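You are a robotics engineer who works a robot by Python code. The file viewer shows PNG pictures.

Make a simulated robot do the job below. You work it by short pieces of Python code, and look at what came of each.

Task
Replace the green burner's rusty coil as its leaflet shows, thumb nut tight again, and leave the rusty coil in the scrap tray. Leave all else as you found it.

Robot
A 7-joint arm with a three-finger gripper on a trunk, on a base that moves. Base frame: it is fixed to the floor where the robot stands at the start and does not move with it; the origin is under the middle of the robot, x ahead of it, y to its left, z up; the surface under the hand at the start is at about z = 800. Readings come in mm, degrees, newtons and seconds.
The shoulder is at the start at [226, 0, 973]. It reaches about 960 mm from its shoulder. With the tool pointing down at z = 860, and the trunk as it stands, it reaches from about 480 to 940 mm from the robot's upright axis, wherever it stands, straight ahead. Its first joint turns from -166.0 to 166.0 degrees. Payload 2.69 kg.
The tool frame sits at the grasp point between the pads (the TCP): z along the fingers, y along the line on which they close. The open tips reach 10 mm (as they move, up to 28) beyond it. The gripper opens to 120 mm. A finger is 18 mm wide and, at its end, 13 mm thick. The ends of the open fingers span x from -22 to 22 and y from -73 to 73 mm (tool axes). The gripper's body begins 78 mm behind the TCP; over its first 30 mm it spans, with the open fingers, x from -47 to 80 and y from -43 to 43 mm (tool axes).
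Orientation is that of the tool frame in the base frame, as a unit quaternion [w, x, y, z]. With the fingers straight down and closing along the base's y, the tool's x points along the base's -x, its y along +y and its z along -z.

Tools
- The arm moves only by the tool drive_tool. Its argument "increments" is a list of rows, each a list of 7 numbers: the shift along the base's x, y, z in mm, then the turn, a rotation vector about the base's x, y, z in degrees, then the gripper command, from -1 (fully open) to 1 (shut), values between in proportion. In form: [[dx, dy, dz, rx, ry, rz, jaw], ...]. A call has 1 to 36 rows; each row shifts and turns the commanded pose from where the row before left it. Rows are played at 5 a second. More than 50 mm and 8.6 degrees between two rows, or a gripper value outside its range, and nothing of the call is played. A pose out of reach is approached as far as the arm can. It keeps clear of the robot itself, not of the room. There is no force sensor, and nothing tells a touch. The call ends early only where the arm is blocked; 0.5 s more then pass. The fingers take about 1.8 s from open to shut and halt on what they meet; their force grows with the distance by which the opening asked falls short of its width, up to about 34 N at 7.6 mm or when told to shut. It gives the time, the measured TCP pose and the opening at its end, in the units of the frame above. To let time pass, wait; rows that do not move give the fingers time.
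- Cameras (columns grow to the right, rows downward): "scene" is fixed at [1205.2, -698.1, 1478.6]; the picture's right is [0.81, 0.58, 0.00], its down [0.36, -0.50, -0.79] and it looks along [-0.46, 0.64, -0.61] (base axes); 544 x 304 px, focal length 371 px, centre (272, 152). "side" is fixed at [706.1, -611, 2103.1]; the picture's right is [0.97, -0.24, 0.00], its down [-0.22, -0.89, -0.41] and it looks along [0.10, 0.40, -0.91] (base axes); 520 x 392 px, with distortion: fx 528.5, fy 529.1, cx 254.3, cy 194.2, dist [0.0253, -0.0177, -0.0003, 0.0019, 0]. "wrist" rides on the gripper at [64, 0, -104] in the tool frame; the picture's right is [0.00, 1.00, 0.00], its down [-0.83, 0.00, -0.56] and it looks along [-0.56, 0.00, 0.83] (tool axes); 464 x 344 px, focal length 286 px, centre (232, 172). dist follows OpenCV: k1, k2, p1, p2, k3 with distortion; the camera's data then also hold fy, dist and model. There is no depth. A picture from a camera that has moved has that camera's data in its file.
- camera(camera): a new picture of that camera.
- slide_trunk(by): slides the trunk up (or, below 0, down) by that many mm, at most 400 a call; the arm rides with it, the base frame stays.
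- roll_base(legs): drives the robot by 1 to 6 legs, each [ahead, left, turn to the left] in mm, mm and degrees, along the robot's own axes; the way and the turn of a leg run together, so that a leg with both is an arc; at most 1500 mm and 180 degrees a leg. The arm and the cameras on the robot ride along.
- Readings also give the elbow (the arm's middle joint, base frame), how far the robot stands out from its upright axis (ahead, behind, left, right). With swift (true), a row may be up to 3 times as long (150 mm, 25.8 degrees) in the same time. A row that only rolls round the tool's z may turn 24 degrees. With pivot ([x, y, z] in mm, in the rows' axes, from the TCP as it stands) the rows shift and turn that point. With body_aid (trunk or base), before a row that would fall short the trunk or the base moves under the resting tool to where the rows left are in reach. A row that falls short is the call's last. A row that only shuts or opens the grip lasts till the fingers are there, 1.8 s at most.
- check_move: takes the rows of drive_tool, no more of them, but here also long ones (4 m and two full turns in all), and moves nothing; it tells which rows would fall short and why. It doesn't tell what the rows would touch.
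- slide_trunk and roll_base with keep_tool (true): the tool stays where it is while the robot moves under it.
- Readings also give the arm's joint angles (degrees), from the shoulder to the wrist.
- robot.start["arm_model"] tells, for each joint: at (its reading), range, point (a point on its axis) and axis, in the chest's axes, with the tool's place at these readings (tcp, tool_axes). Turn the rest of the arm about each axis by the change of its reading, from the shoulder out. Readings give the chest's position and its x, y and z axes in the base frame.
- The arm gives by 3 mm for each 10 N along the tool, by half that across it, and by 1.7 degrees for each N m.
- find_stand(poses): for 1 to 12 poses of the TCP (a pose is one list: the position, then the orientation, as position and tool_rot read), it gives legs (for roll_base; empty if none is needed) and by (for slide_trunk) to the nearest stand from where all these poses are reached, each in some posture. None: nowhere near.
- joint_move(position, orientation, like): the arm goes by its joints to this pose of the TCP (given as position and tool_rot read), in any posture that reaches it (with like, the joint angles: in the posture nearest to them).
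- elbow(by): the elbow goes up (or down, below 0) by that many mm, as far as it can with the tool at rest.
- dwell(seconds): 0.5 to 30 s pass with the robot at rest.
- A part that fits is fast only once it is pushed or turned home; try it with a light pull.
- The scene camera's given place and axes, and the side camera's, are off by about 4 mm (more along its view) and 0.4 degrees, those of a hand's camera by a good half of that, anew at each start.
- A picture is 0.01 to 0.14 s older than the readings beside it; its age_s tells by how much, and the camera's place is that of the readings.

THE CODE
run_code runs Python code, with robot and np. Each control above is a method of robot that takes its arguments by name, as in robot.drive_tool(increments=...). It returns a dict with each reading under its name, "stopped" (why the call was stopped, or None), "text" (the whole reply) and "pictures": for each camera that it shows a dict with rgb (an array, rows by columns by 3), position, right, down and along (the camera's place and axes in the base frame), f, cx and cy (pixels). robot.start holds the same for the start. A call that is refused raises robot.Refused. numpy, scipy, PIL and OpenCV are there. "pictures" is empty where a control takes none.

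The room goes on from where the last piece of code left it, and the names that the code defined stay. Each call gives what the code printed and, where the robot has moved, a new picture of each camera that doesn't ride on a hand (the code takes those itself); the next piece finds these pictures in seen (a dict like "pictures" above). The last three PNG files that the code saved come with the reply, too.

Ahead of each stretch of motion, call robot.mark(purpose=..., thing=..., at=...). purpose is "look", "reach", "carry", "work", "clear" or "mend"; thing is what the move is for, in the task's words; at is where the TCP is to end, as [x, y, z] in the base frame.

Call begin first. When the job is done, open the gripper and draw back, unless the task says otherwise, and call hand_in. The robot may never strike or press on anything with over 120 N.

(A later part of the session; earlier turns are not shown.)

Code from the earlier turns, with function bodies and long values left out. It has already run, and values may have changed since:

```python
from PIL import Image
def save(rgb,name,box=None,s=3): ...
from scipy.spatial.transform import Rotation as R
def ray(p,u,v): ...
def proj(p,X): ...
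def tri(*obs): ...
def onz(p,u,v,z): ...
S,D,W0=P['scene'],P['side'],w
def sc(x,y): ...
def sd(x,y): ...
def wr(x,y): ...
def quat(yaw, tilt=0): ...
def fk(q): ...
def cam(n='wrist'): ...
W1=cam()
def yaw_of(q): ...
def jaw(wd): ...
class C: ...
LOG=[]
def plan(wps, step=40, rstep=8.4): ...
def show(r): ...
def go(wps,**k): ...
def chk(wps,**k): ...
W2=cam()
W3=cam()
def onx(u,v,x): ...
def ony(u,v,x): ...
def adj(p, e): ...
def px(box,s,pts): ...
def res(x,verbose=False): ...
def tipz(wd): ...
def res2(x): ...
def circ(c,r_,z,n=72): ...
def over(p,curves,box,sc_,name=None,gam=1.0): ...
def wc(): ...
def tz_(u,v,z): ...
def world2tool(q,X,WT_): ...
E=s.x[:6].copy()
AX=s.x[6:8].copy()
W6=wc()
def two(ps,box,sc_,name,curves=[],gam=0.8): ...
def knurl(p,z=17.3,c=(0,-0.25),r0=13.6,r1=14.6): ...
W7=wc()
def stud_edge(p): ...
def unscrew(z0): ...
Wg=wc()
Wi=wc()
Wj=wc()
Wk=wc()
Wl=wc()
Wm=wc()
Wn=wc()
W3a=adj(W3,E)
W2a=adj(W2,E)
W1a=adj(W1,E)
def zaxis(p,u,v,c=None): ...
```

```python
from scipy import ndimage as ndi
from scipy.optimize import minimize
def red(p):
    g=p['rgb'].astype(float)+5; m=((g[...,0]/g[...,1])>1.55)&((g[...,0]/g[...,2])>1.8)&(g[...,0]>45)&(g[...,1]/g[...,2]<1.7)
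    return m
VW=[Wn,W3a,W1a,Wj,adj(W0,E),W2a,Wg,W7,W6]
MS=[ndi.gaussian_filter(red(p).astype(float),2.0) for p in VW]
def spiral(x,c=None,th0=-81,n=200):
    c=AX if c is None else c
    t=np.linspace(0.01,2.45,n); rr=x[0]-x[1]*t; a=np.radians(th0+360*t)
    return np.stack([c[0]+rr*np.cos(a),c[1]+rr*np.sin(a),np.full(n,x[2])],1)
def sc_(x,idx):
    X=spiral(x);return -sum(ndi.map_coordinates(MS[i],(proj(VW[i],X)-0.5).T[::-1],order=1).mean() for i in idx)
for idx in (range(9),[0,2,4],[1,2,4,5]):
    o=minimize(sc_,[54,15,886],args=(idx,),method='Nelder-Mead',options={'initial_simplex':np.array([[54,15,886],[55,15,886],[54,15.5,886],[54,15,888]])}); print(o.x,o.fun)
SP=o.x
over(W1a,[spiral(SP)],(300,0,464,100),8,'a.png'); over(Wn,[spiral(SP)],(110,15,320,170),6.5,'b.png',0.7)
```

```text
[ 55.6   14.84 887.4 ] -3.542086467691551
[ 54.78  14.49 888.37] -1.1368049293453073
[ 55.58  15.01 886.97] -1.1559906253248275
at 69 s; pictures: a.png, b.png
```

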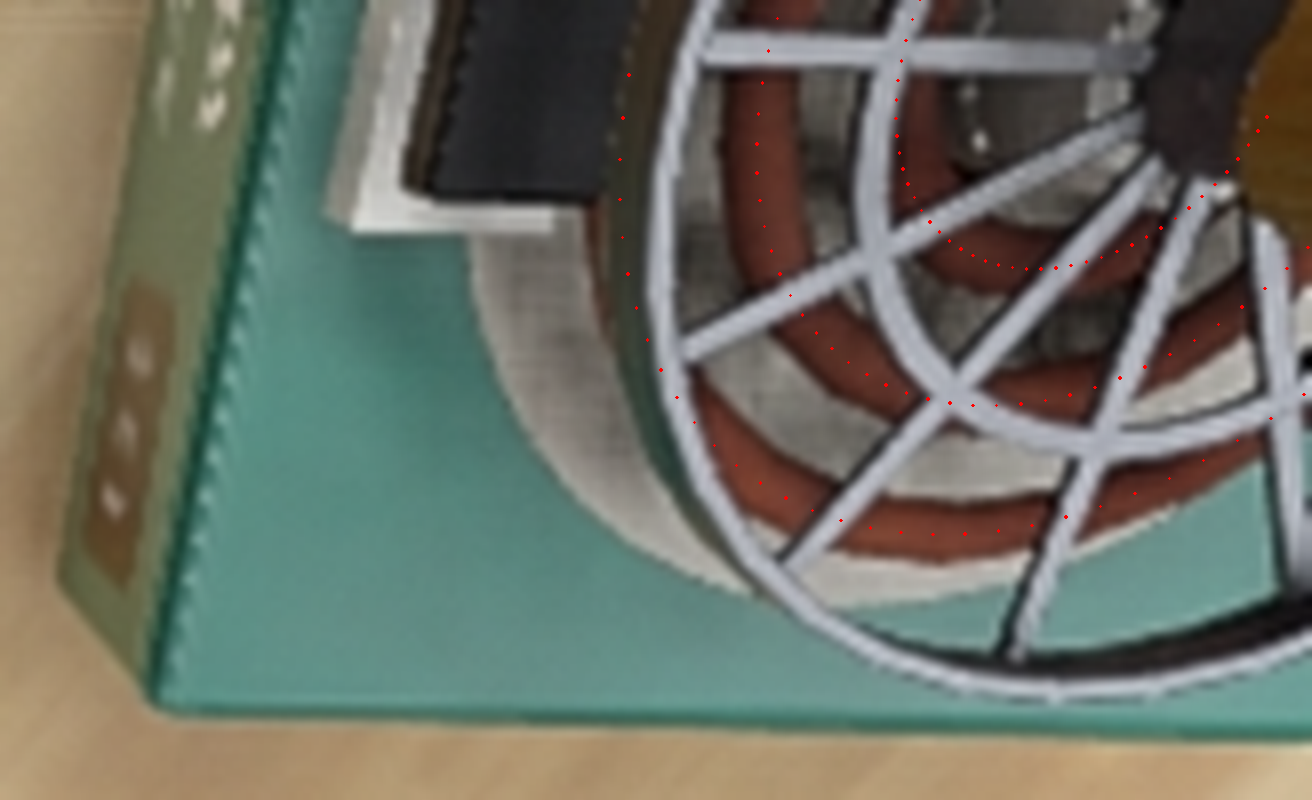

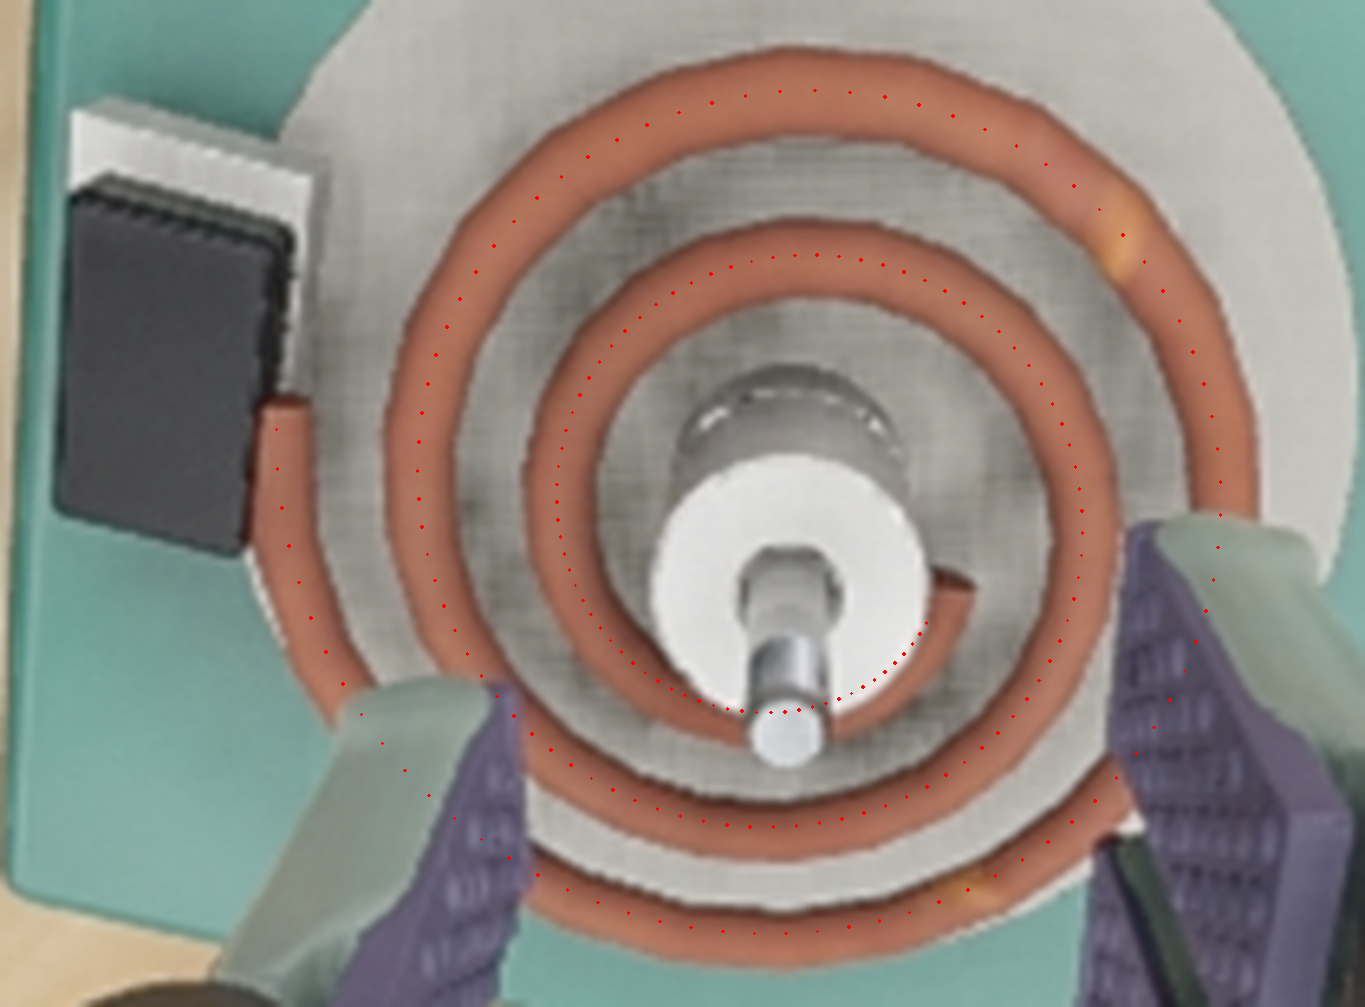

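```python
r=go([([604.5,9.2,932],24,44,23),([604.5,9.2,919.8],24,42,6.2)])
Wo=wc()
r=go([(None,None,0)])
Wp=wc()
two([Wo,Wp],(72,20,312,220),3,'a.png')
save((255*(Wp['rgb']/255.)**0.7),'b.png',(60,20,300,220),5.5)
```

```text
t 71.0 pos [605.0, 8.5, 921.8] yaw 24.1 rot [-0.001, -0.209, 0.978, 0.0] w 42.8 q [-0.6, 110.1, -77.5, 105.1, -67.1, 96.1, -84.7] elb [750.2, -320.0, 1106.2] stopped None | cmd [604.5   9.2 919.8] 24 42 trunk [-550.0, 63.0]
t 72.0 pos [604.8, 8.7, 921.9] yaw 24.1 rot [-0.001, -0.209, 0.978, 0.0] w 27.3 q [-0.6, 110.1, -77.5, 105.1, -67.1, 96.1, -84.7] elb [750.2, -320.0, 1106.2] stopped None | cmd [604.5   9.2 919.8] 24 0 trunk [-550.0, 63.0]
at 72 s; pictures: scene, side, a.png, b.png
```

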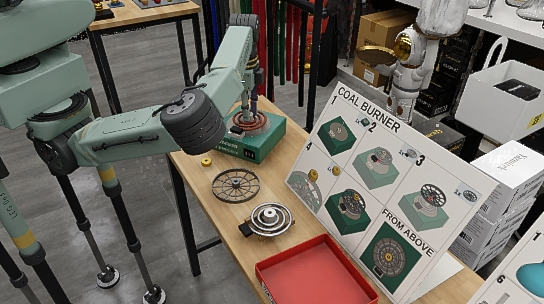

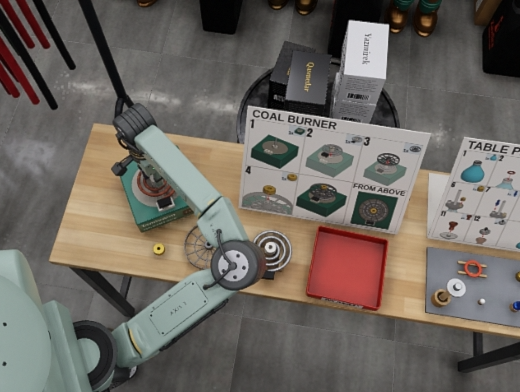

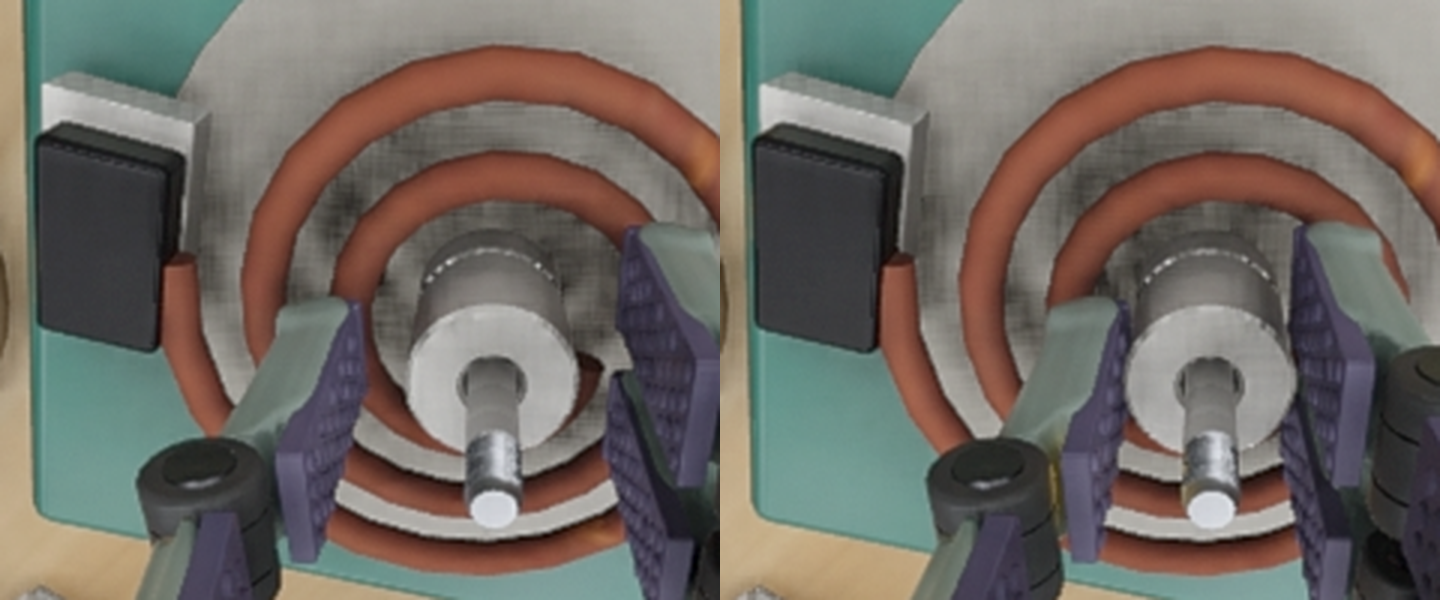

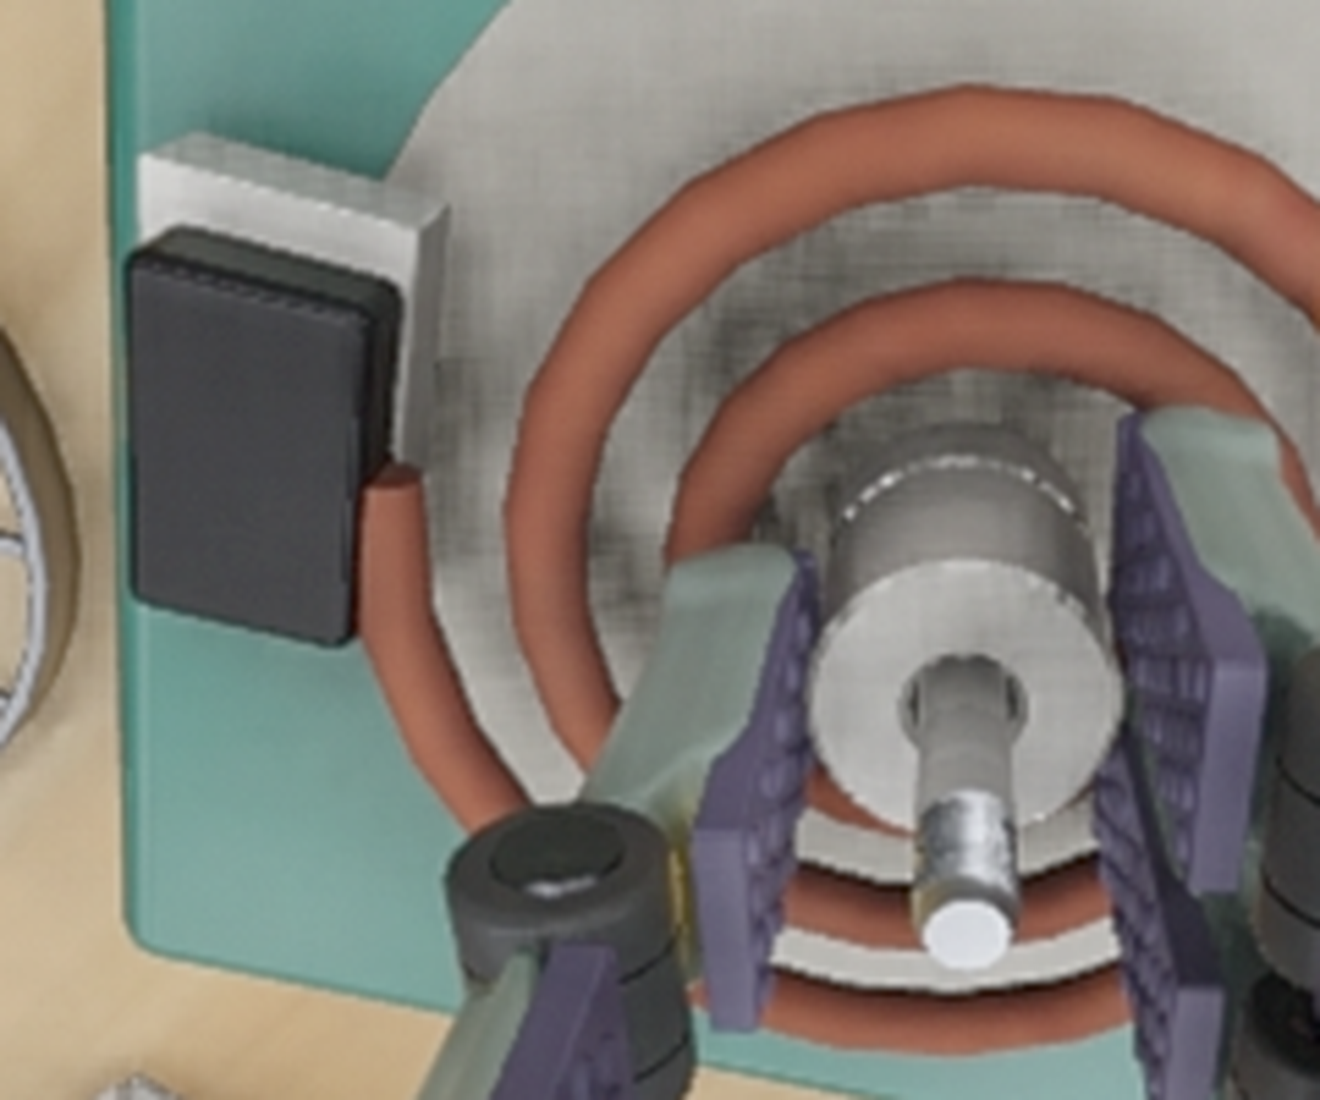

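```python
robot.mark(purpose="work",thing="rusty coil (pull out)",at=[604.5,9.2,934])
r=go([([604.5,9.2,934],24,0,3.6)])
Wq=wc()
two([Wp,Wq],(72,20,312,220),3,'a.png')
```

```text
t 73.2 pos [604.9, 9.5, 936.6] yaw 24.1 rot [-0.001, -0.209, 0.978, 0.001] w 27.3 q [-0.8, 111.1, -76.3, 103.9, -65.9, 97.3, -85.1] elb [748.3, -314.6, 1111.6] stopped None | cmd [604.5   9.2 934. ] 24 0 trunk [-550.0, 63.0]
at 73 s; pictures: scene, side, a.png
```

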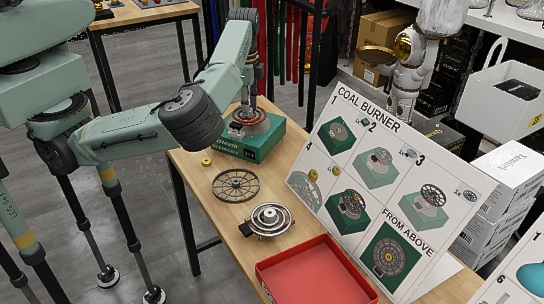

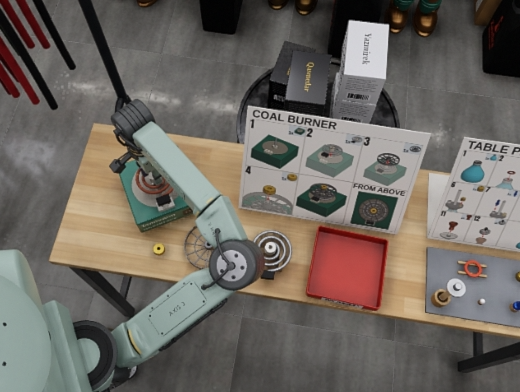

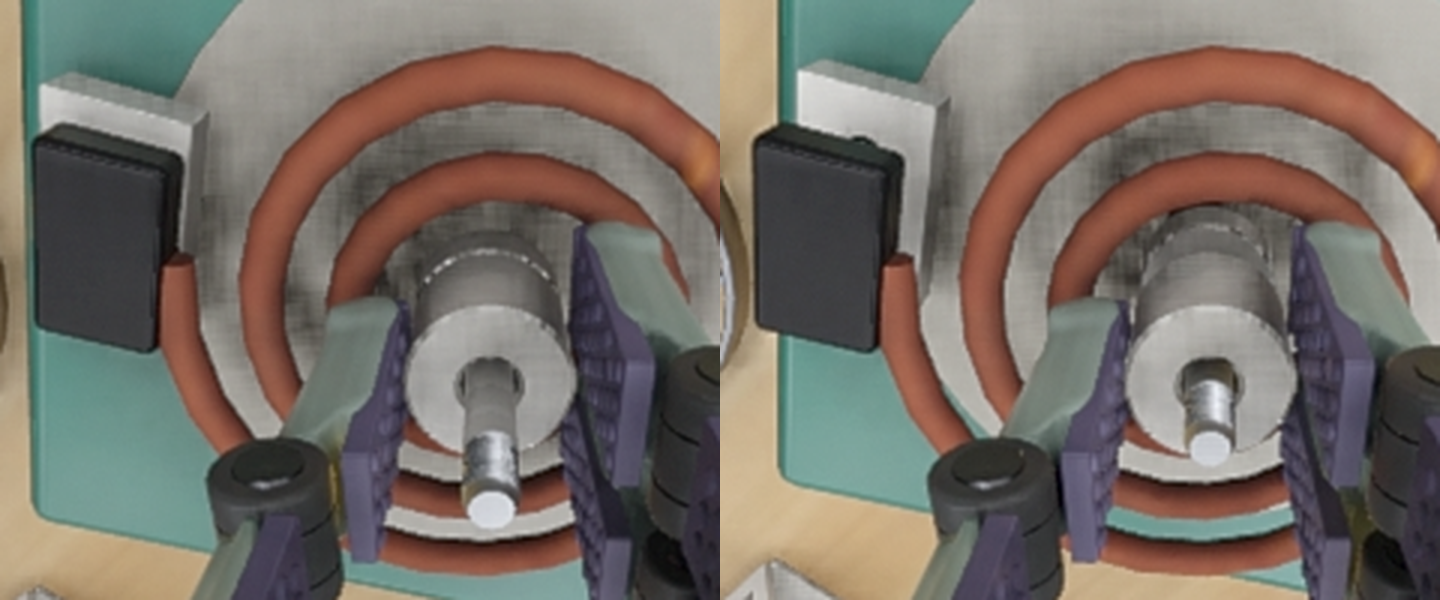

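```python
robot.mark(purpose="carry",thing="rusty coil",at=[1020,-305,845])
r=go([([604.5,9.2,992],24,0,15)])
Wr=wc(); save((255*(Wr['rgb']/255.)**0.7),'a.png',(60,0,300,200),5.5)
save(D['rgb'],'b.png',(295,215,400,320),10)
save(W1['rgb'],'c.png',(40,105,230,295),6.5)
```

```text
t 74.3 pos [603.7, 8.7, 993.0] yaw 24.1 rot [-0.001, -0.209, 0.978, 0.001] w 27.3 q [-1.7, 114.9, -72.1, 98.4, -62.0, 102.3, -86.8] elb [738.8, -313.0, 1135.4] stopped None | cmd [604.5   9.2 992. ] 24 0 trunk [-550.0, 63.0]
at 74 s; pictures: scene, side, a.png, b.png, c.png
```

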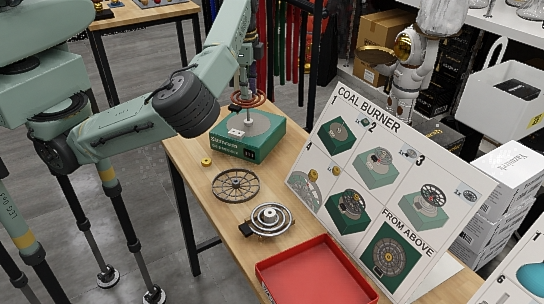

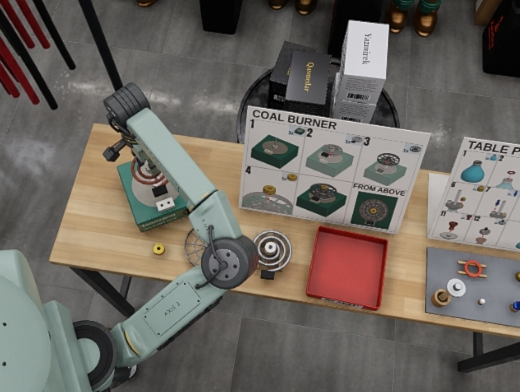

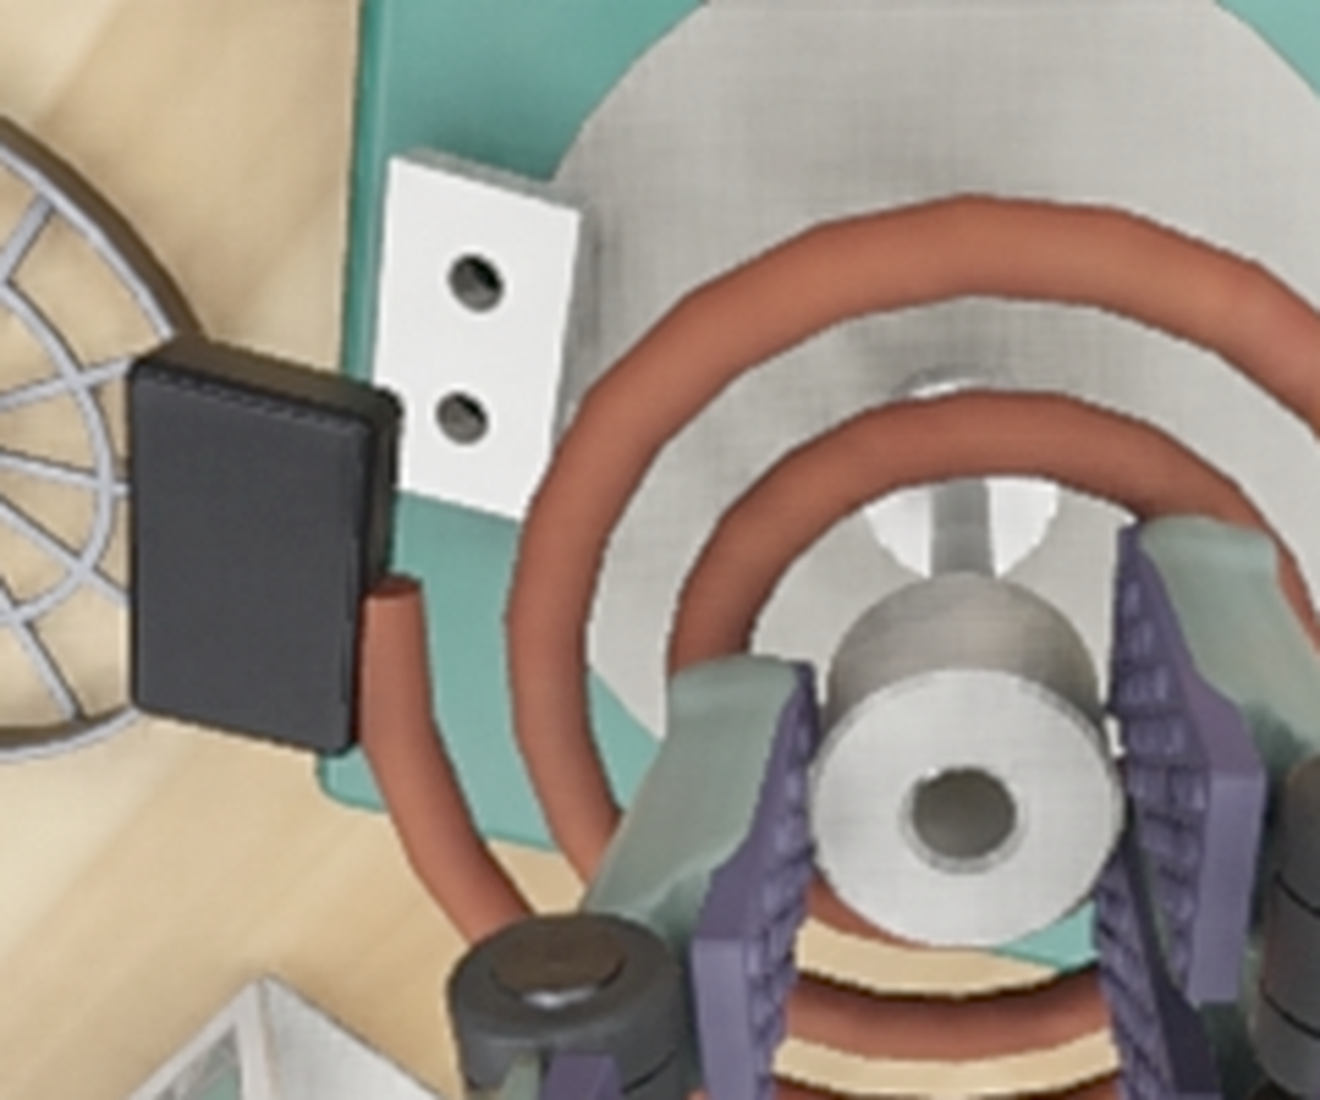

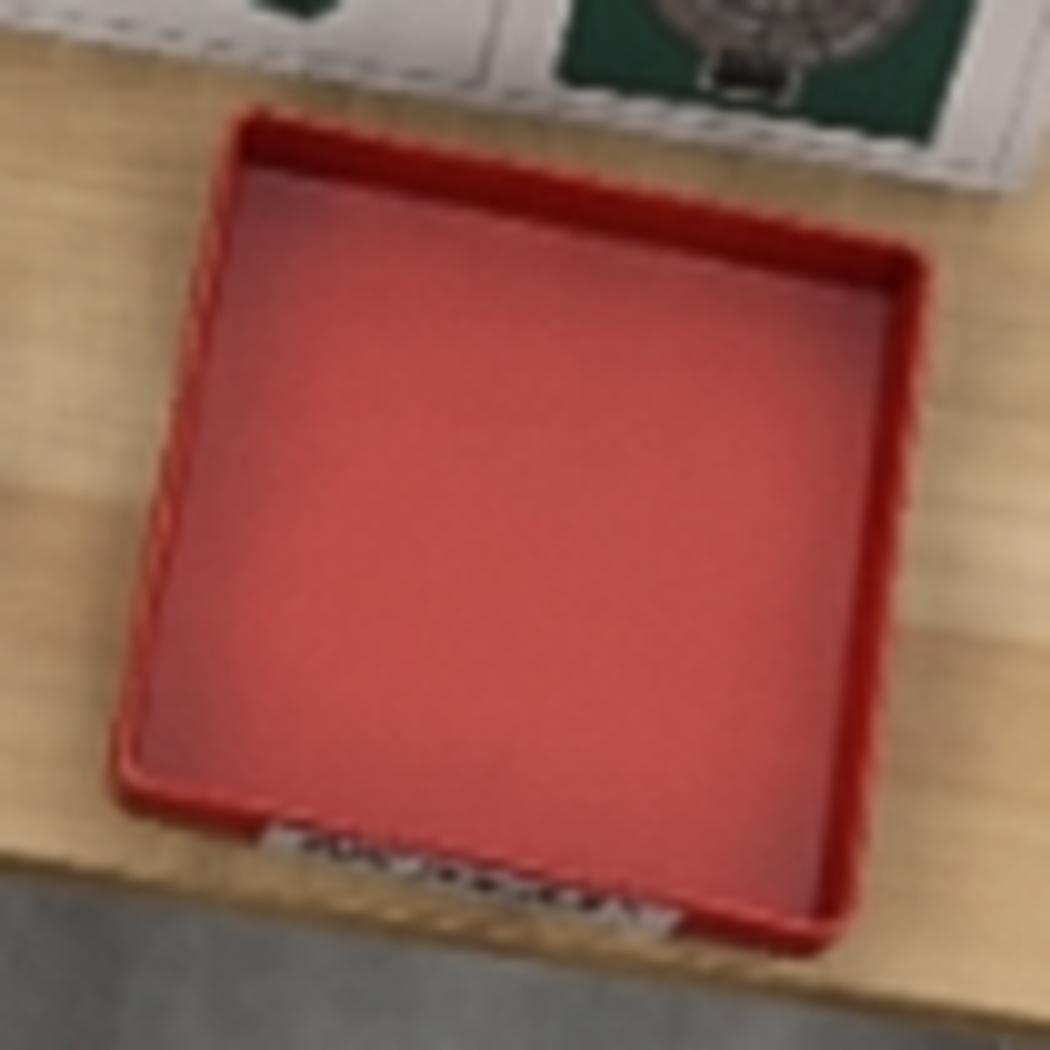

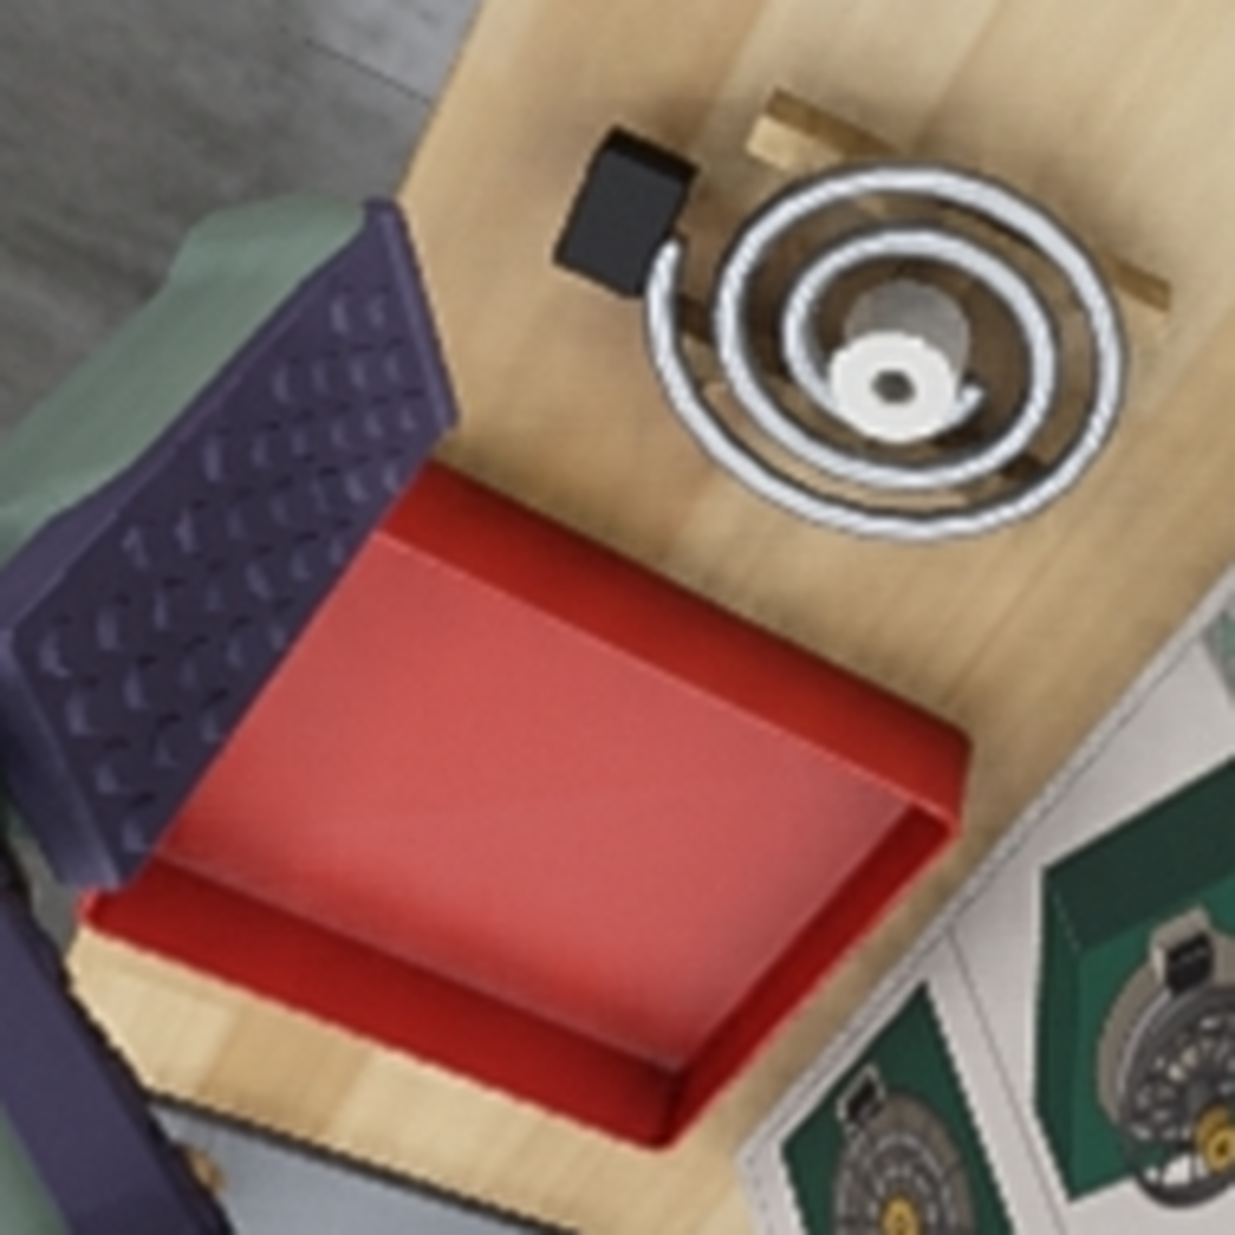

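```python
def w1(x,y): return (W1a,40+x/6.5,105+y/6.5)
b=onz(*w1(972,738),801); print(b); zt=zaxis(*w1(960,828),c=b[:2]); print(zt)
for pt in[(960,828),(660,1152),(80,915)]: print(onz(*w1(*pt),zt[2]))
for pt in[(240,108),(932,250),(850,935),(115,775)]: print('side',onz(D,295+pt[0]/10,215+pt[1]/10,zt[2]))
print('side bias check: nut on table',onz(D,158.7,248.3,813))
for z in (826,830,834): print('new hub',onz(*w1(892,387),z))
print('holes',onz(Wr,60+476/5.5,283/5.5,880),onz(Wr,60+462/5.5,418/5.5,880))
print('socket corner',tri((Wr,60+390/5.5,158/5.5),(Wp,60+138/5.5,20+155/5.5)),tri((Wr,60+580/5.5,212/5.5),(Wp,60+418/5.5,20+230/5.5)))
im1=Image.fromarray(S['rgb']).crop((250,265,300,304)).resize((750,585),Image.LANCZOS).rotate(52,Image.BICUBIC)
im2=Image.fromarray(D['rgb']).crop((315,292,370,312)).resize((825,300),Image.LANCZOS)
im=Image.new('RGB',(1575,585)); im.paste(im1,(0,0)); im.paste(im2,(750,0)); im.save('a.png')
```

```text
[ 983.1 -189.2  801. ]
[ 983.1 -188.   834.8]
[ 983.2 -188.   834.8]
[1138.1 -264.5  834.8]
[1060.6 -420.9  834.8]
side [ 981.3 -182.6  834.8]
side [1139.8 -260.6  834.8]
side [1062.2 -419.3  834.8]
side [ 902.4 -340.8  834.8]
side bias check: nut on table [ 570.2 -136.8  813. ]
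new hub [ 855.  -216.9  826. ]
new hub [ 852.3 -216.4  830. ]
new hub [ 849.7 -216.   834. ]
holes [606.6 -59.6 880. ] [624.3 -56.8 880. ]
socket corner (array([595.3, -72.4, 884.5]), [0.4, 0.4]) (array([592.4, -49.8, 881.5]), [0.3, 0.3])
at 74 s; pictures: a.png
```

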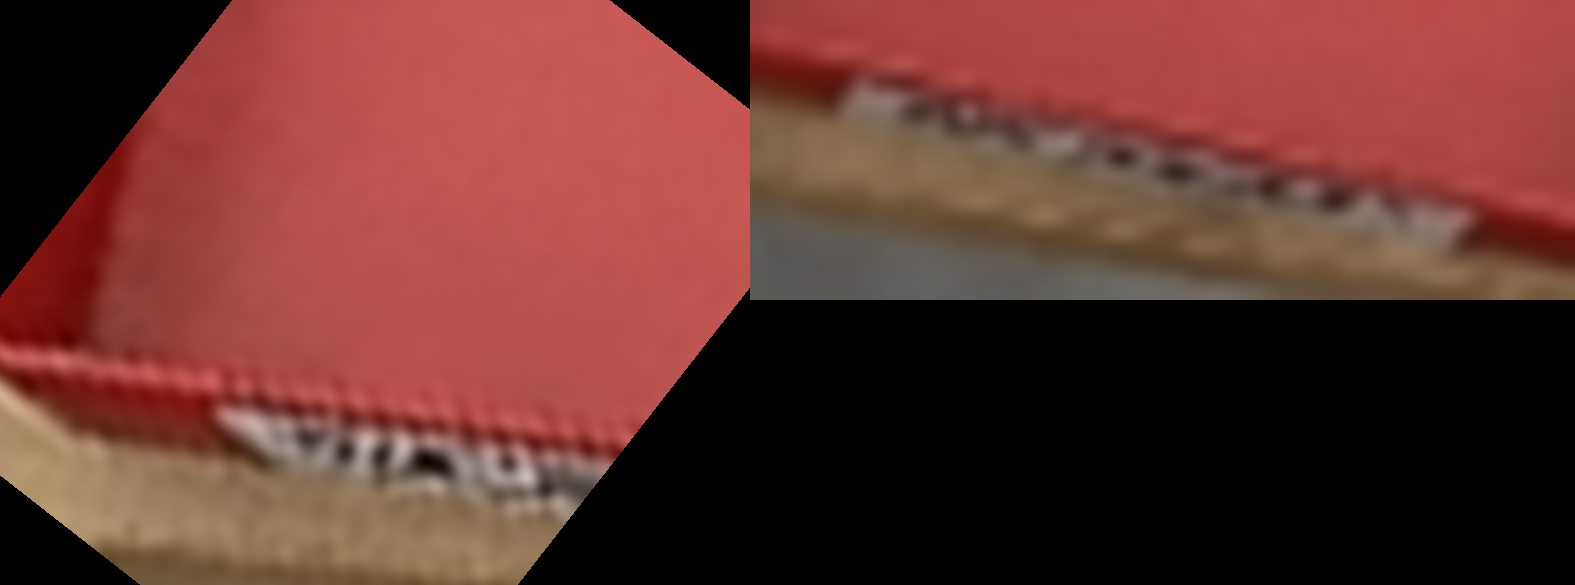

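```python
C.t=np.zeros(3)
def ori(yaw,t): return R.from_rotvec(np.radians(t))*R.from_euler('z',yaw,degrees=True)
def plan(wps,step=40,rstep=8.3):
    rows=[];p=C.p.copy();y=C.yaw;wd=C.w;t=C.t.copy()
    for wp in wps:
        P_,Y,Wd=wp[:3]; st=wp[3] if len(wp)>3 and wp[3] else step; T=np.array(wp[4],float) if len(wp)>4 else t
        P_=p.copy() if P_ is None else np.array(P_,float); Y=y if Y is None else Y; Wd=wd if Wd is None else Wd
        d=np.linalg.norm(P_-p); dt=np.linalg.norm(T-t)
        n=int(max(1,np.ceil(d/st-1e-6),np.ceil(np.hypot(Y-y,dt)/(rstep if d+dt>1e-6 else 23.6)-1e-6)))
        for i in range(n):
            a,b=i/n,(i+1)/n
            rv=np.degrees((ori(y+(Y-y)*b,t+(T-t)*b)*ori(y+(Y-y)*a,t+(T-t)*a).inv()).as_rotvec())
            rows.append([*map(float,(P_-p)/n),*map(float,rv),jaw(wd+(Wd-wd)*b)])
        p,y,wd,t=P_,Y,Wd,T
    return rows,(p,y,wd,t)
def go(wps,**k):
    rows,end=plan(wps,**k)
    for i in range(0,len(rows),36):
        r=robot.drive_tool(increments=rows[i:i+36])
        if r['stopped']: print(r['text']); break
    C.p,C.yaw,C.w,C.t=end; LOG.append(r); show(r); return r
TT=5*np.array([-0.97,0.26,0])
wps=[([660,-45,998],20,0),([860,-205,985],8,0),([990,-280,945],0,0),([1027,-293,895],0,0,32,TT)]
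chk(wps+[([1027,-293,844],0,0,20)])
r=go(wps)
Ws=wc(); save(Ws['rgb'],'a.png',None,2.5)
save((255*(seen['scene']['rgb']/255.)**0.8),'b.png',(205,95,295,165),13)
```

```text
18 every row is in reach
t 77.9 pos [1027.7, -294.0, 895.9] yaw 0.0 rot [-0.008, 0.0, 0.999, -0.044] w 27.3 q [31.8, 104.0, -85.6, 67.4, -81.4, 103.6, -133.3] elb [766.7, -510.4, 1061.7] stopped None | cmd [1027. -293.  895.] 0 0 trunk [-550.0, 63.0]
at 78 s; pictures: scene, side, a.png, b.png
```

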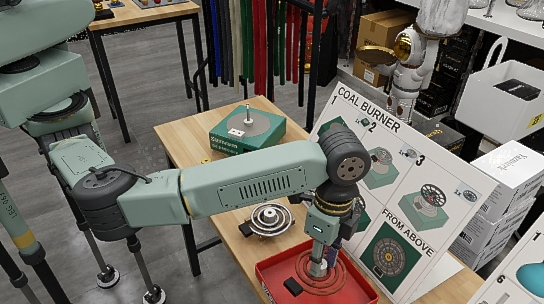

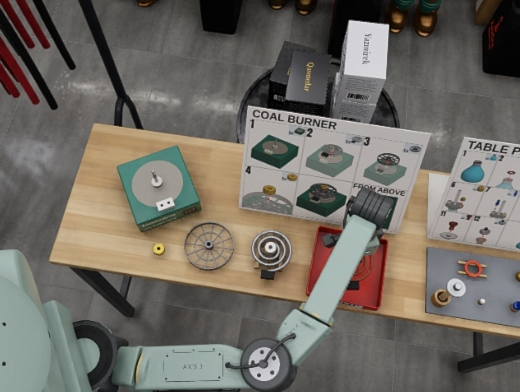

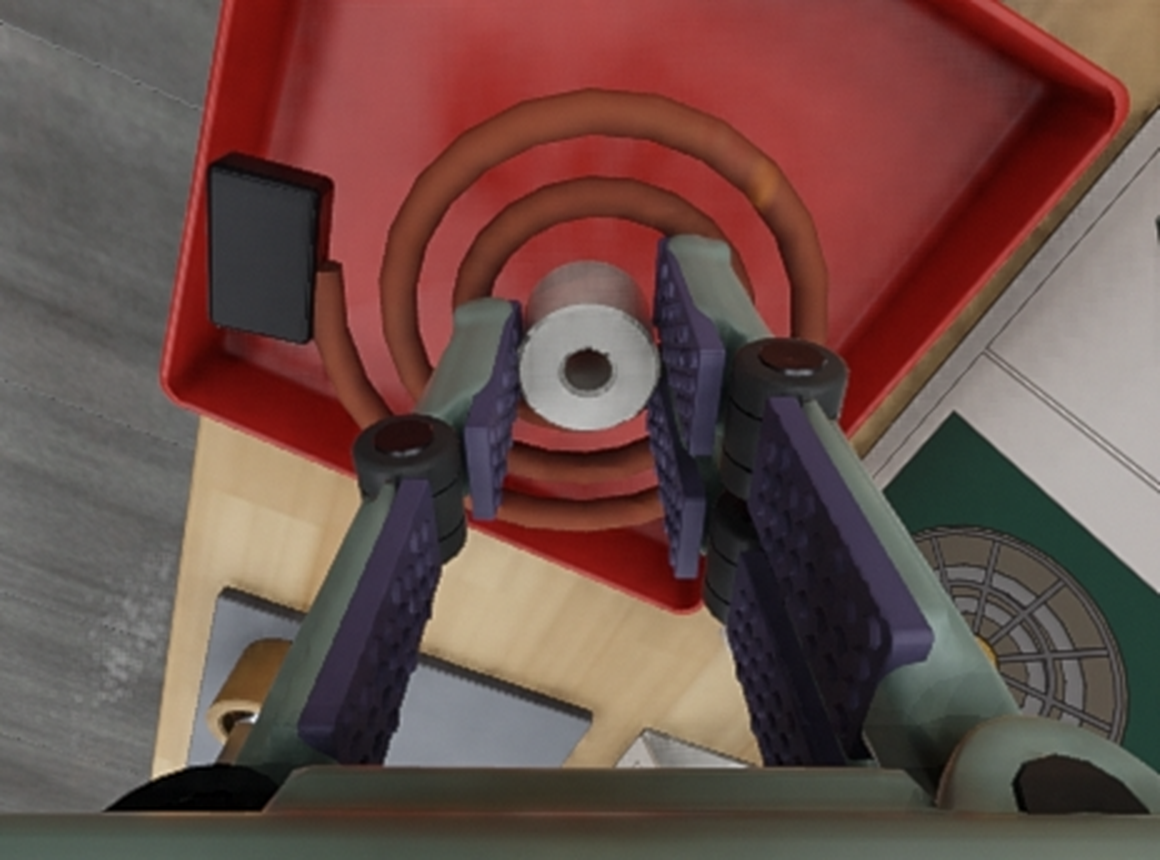

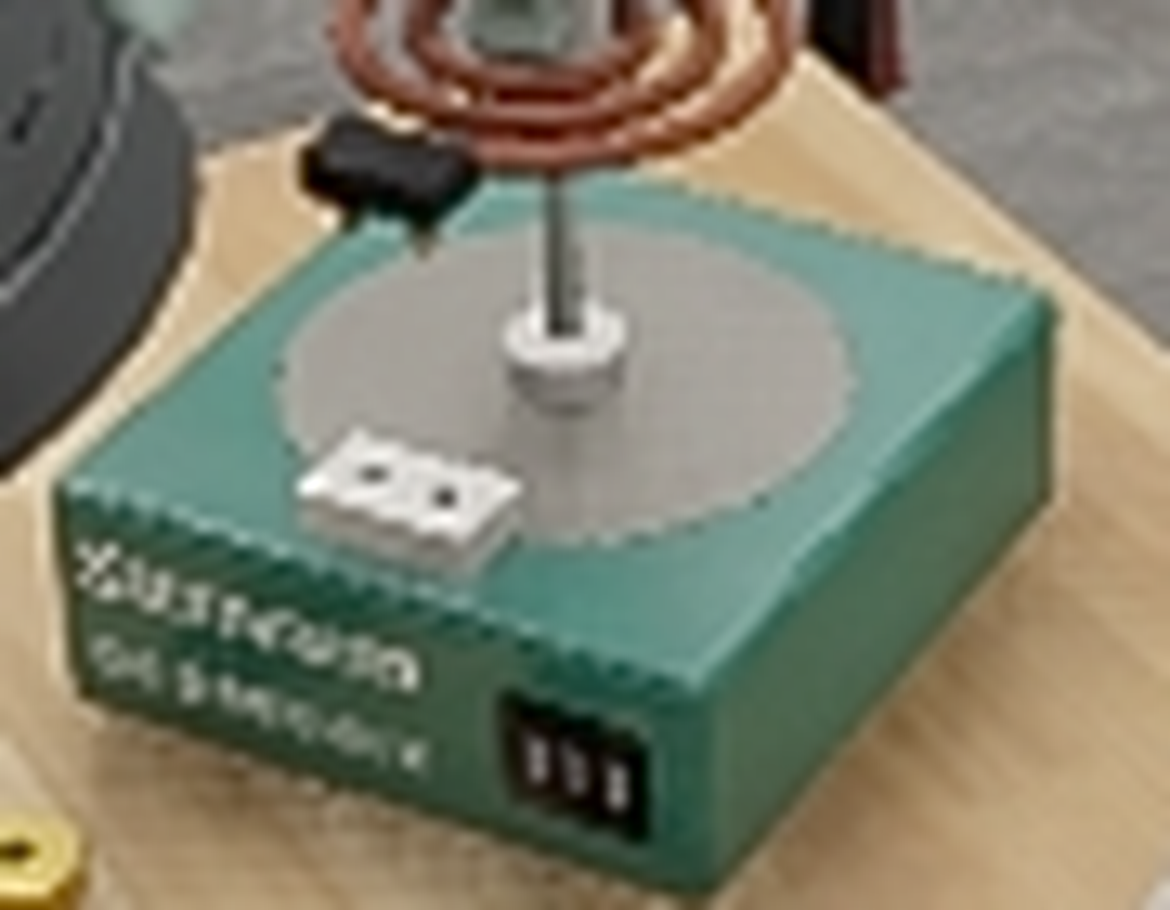

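```python
cs=[onz(Ws,u/2.5,v/2.5,835) for u,v in[(160,398),(1135,92),(697,615)]]; print(cs)
ctr=(cs[0]+cs[1])/2; print(ctr)
nb=(cs[2]-cs[0])[:2]; nb/=np.linalg.norm(nb); tb=np.array([nb[1],-nb[0]])
pl=[onz(Ws,u/2.5,v/2.5,895-22) for u,v in[(208,165),(208,325)]]
print([((p-ctr)[:2]@nb,(p-ctr)[:2]@tb) for p in pl], (C.p-ctr)[:2]@nb,(C.p-ctr)[:2]@tb)
```

```text
[array([1066.8, -422. ,  835. ]), array([ 981.8, -188.3,  835. ]), array([1140.2, -260.8,  835. ])]
[1024.3  -305.15  835.  ]
[(np.float64(-67.90385838261875), np.float64(-4.461896093955815)), (np.float64(-63.024120011690876), np.float64(28.697086903586328))] 12.176537079880536 -2.577682048332202
at 78 s; pictures: none, as the robot has not moved
```

```python
r=go([([1027,-293,857],0,0,20),([1027,-293,846],0,0,4)])
Wt1=wc(); two([Ws,Wt1],(60,0,360,240),2.4,'a.png')
```

```text
t 79.3 pos [1027.9, -292.0, 846.7] yaw -0.1 rot [-0.01, 0.001, 0.999, -0.044] w 27.3 q [32.6, 100.4, -87.8, 70.4, -83.4, 100.1, -131.8] elb [768.3, -516.3, 1041.3] stopped None | cmd [1027. -293.  846.] 0 0 trunk [-550.0, 63.0]
at 79 s; pictures: scene, side, a.png
```

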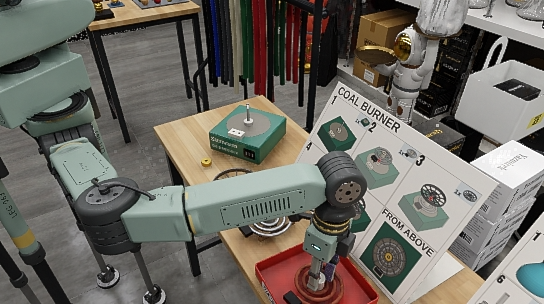

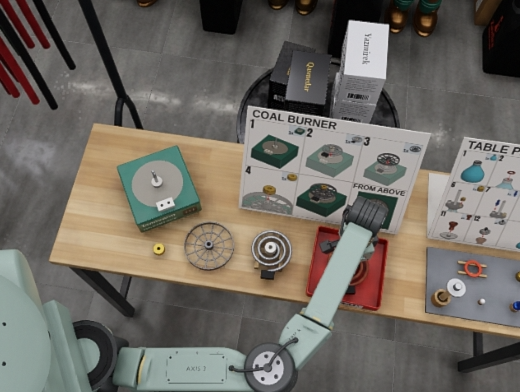

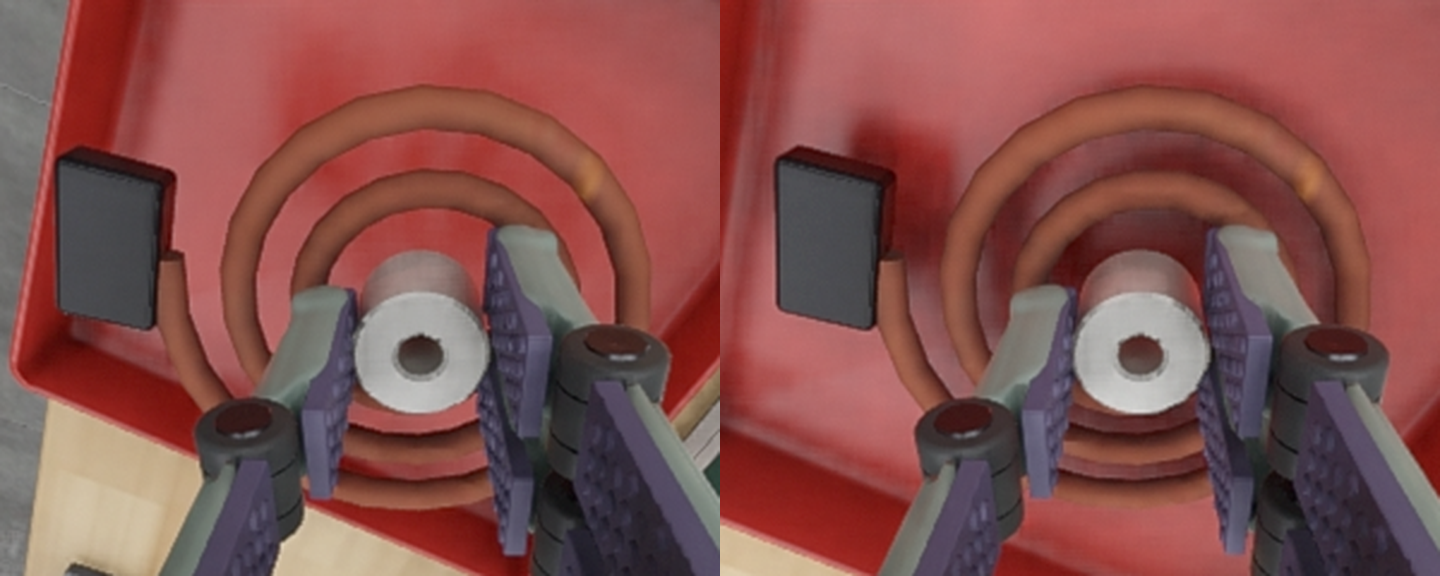

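```python
hub=onz(*w1(892,387),832); pc=np.mean([onz(*w1(*p),820) for p in[(607,140),(688,178),(640,298),(555,260)]],0)
ang=np.degrees(np.arctan2(*(pc-hub)[1::-1])); print(hub,pc,ang)
ynew=24+(ang+81); print(ynew)
robot.mark(purpose="clear",thing="rusty coil",at=[1027,-290,890])
r=go([(None,None,46),(None,None,46)])
Wt2=wc(); two([Wt1,Wt2],(60,0,360,240),2.4,'b.png')
robot.mark(purpose="reach",thing="new coil",at=[851,-216,849])
r=go([([1026,-290,888],0,46,21),([985,-273,912],ynew/2,46,40,[0,0,0]),([880,-229,912],ynew,46),([851,-216,892],ynew,46,20)])
Wu=wc(); save((255*(Wu['rgb']/255.)**0.8),'a.png',(60,0,340,200),4.8)
```

```text
[ 851.  -216.2  832. ] [ 826.65 -278.53  820.  ] -111.34028640828006
-6.340286408280065
t 80.3 pos [1027.8, -292.6, 846.9] yaw -0.1 rot [-0.01, 0.001, 0.999, -0.045] w 45.5 q [32.6, 100.3, -87.9, 70.4, -83.4, 100.0, -131.8] elb [768.0, -517.6, 1041.6] stopped None | cmd [1027. -293.  846.] 0 46 trunk [-550.0, 63.0]
t 82.8 pos [852.4, -215.8, 894.4] yaw -6.1 rot [0.001, 0.053, 0.999, -0.003] w 45.5 q [40.2, 106.0, -78.7, 105.3, -71.6, 96.5, -96.2] elb [742.8, -556.2, 1079.9] stopped None | cmd [ 851. -216.  892.] -6.3 46 trunk [-550.0, 63.0]
at 83 s; pictures: scene, side, b.png, a.png
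```

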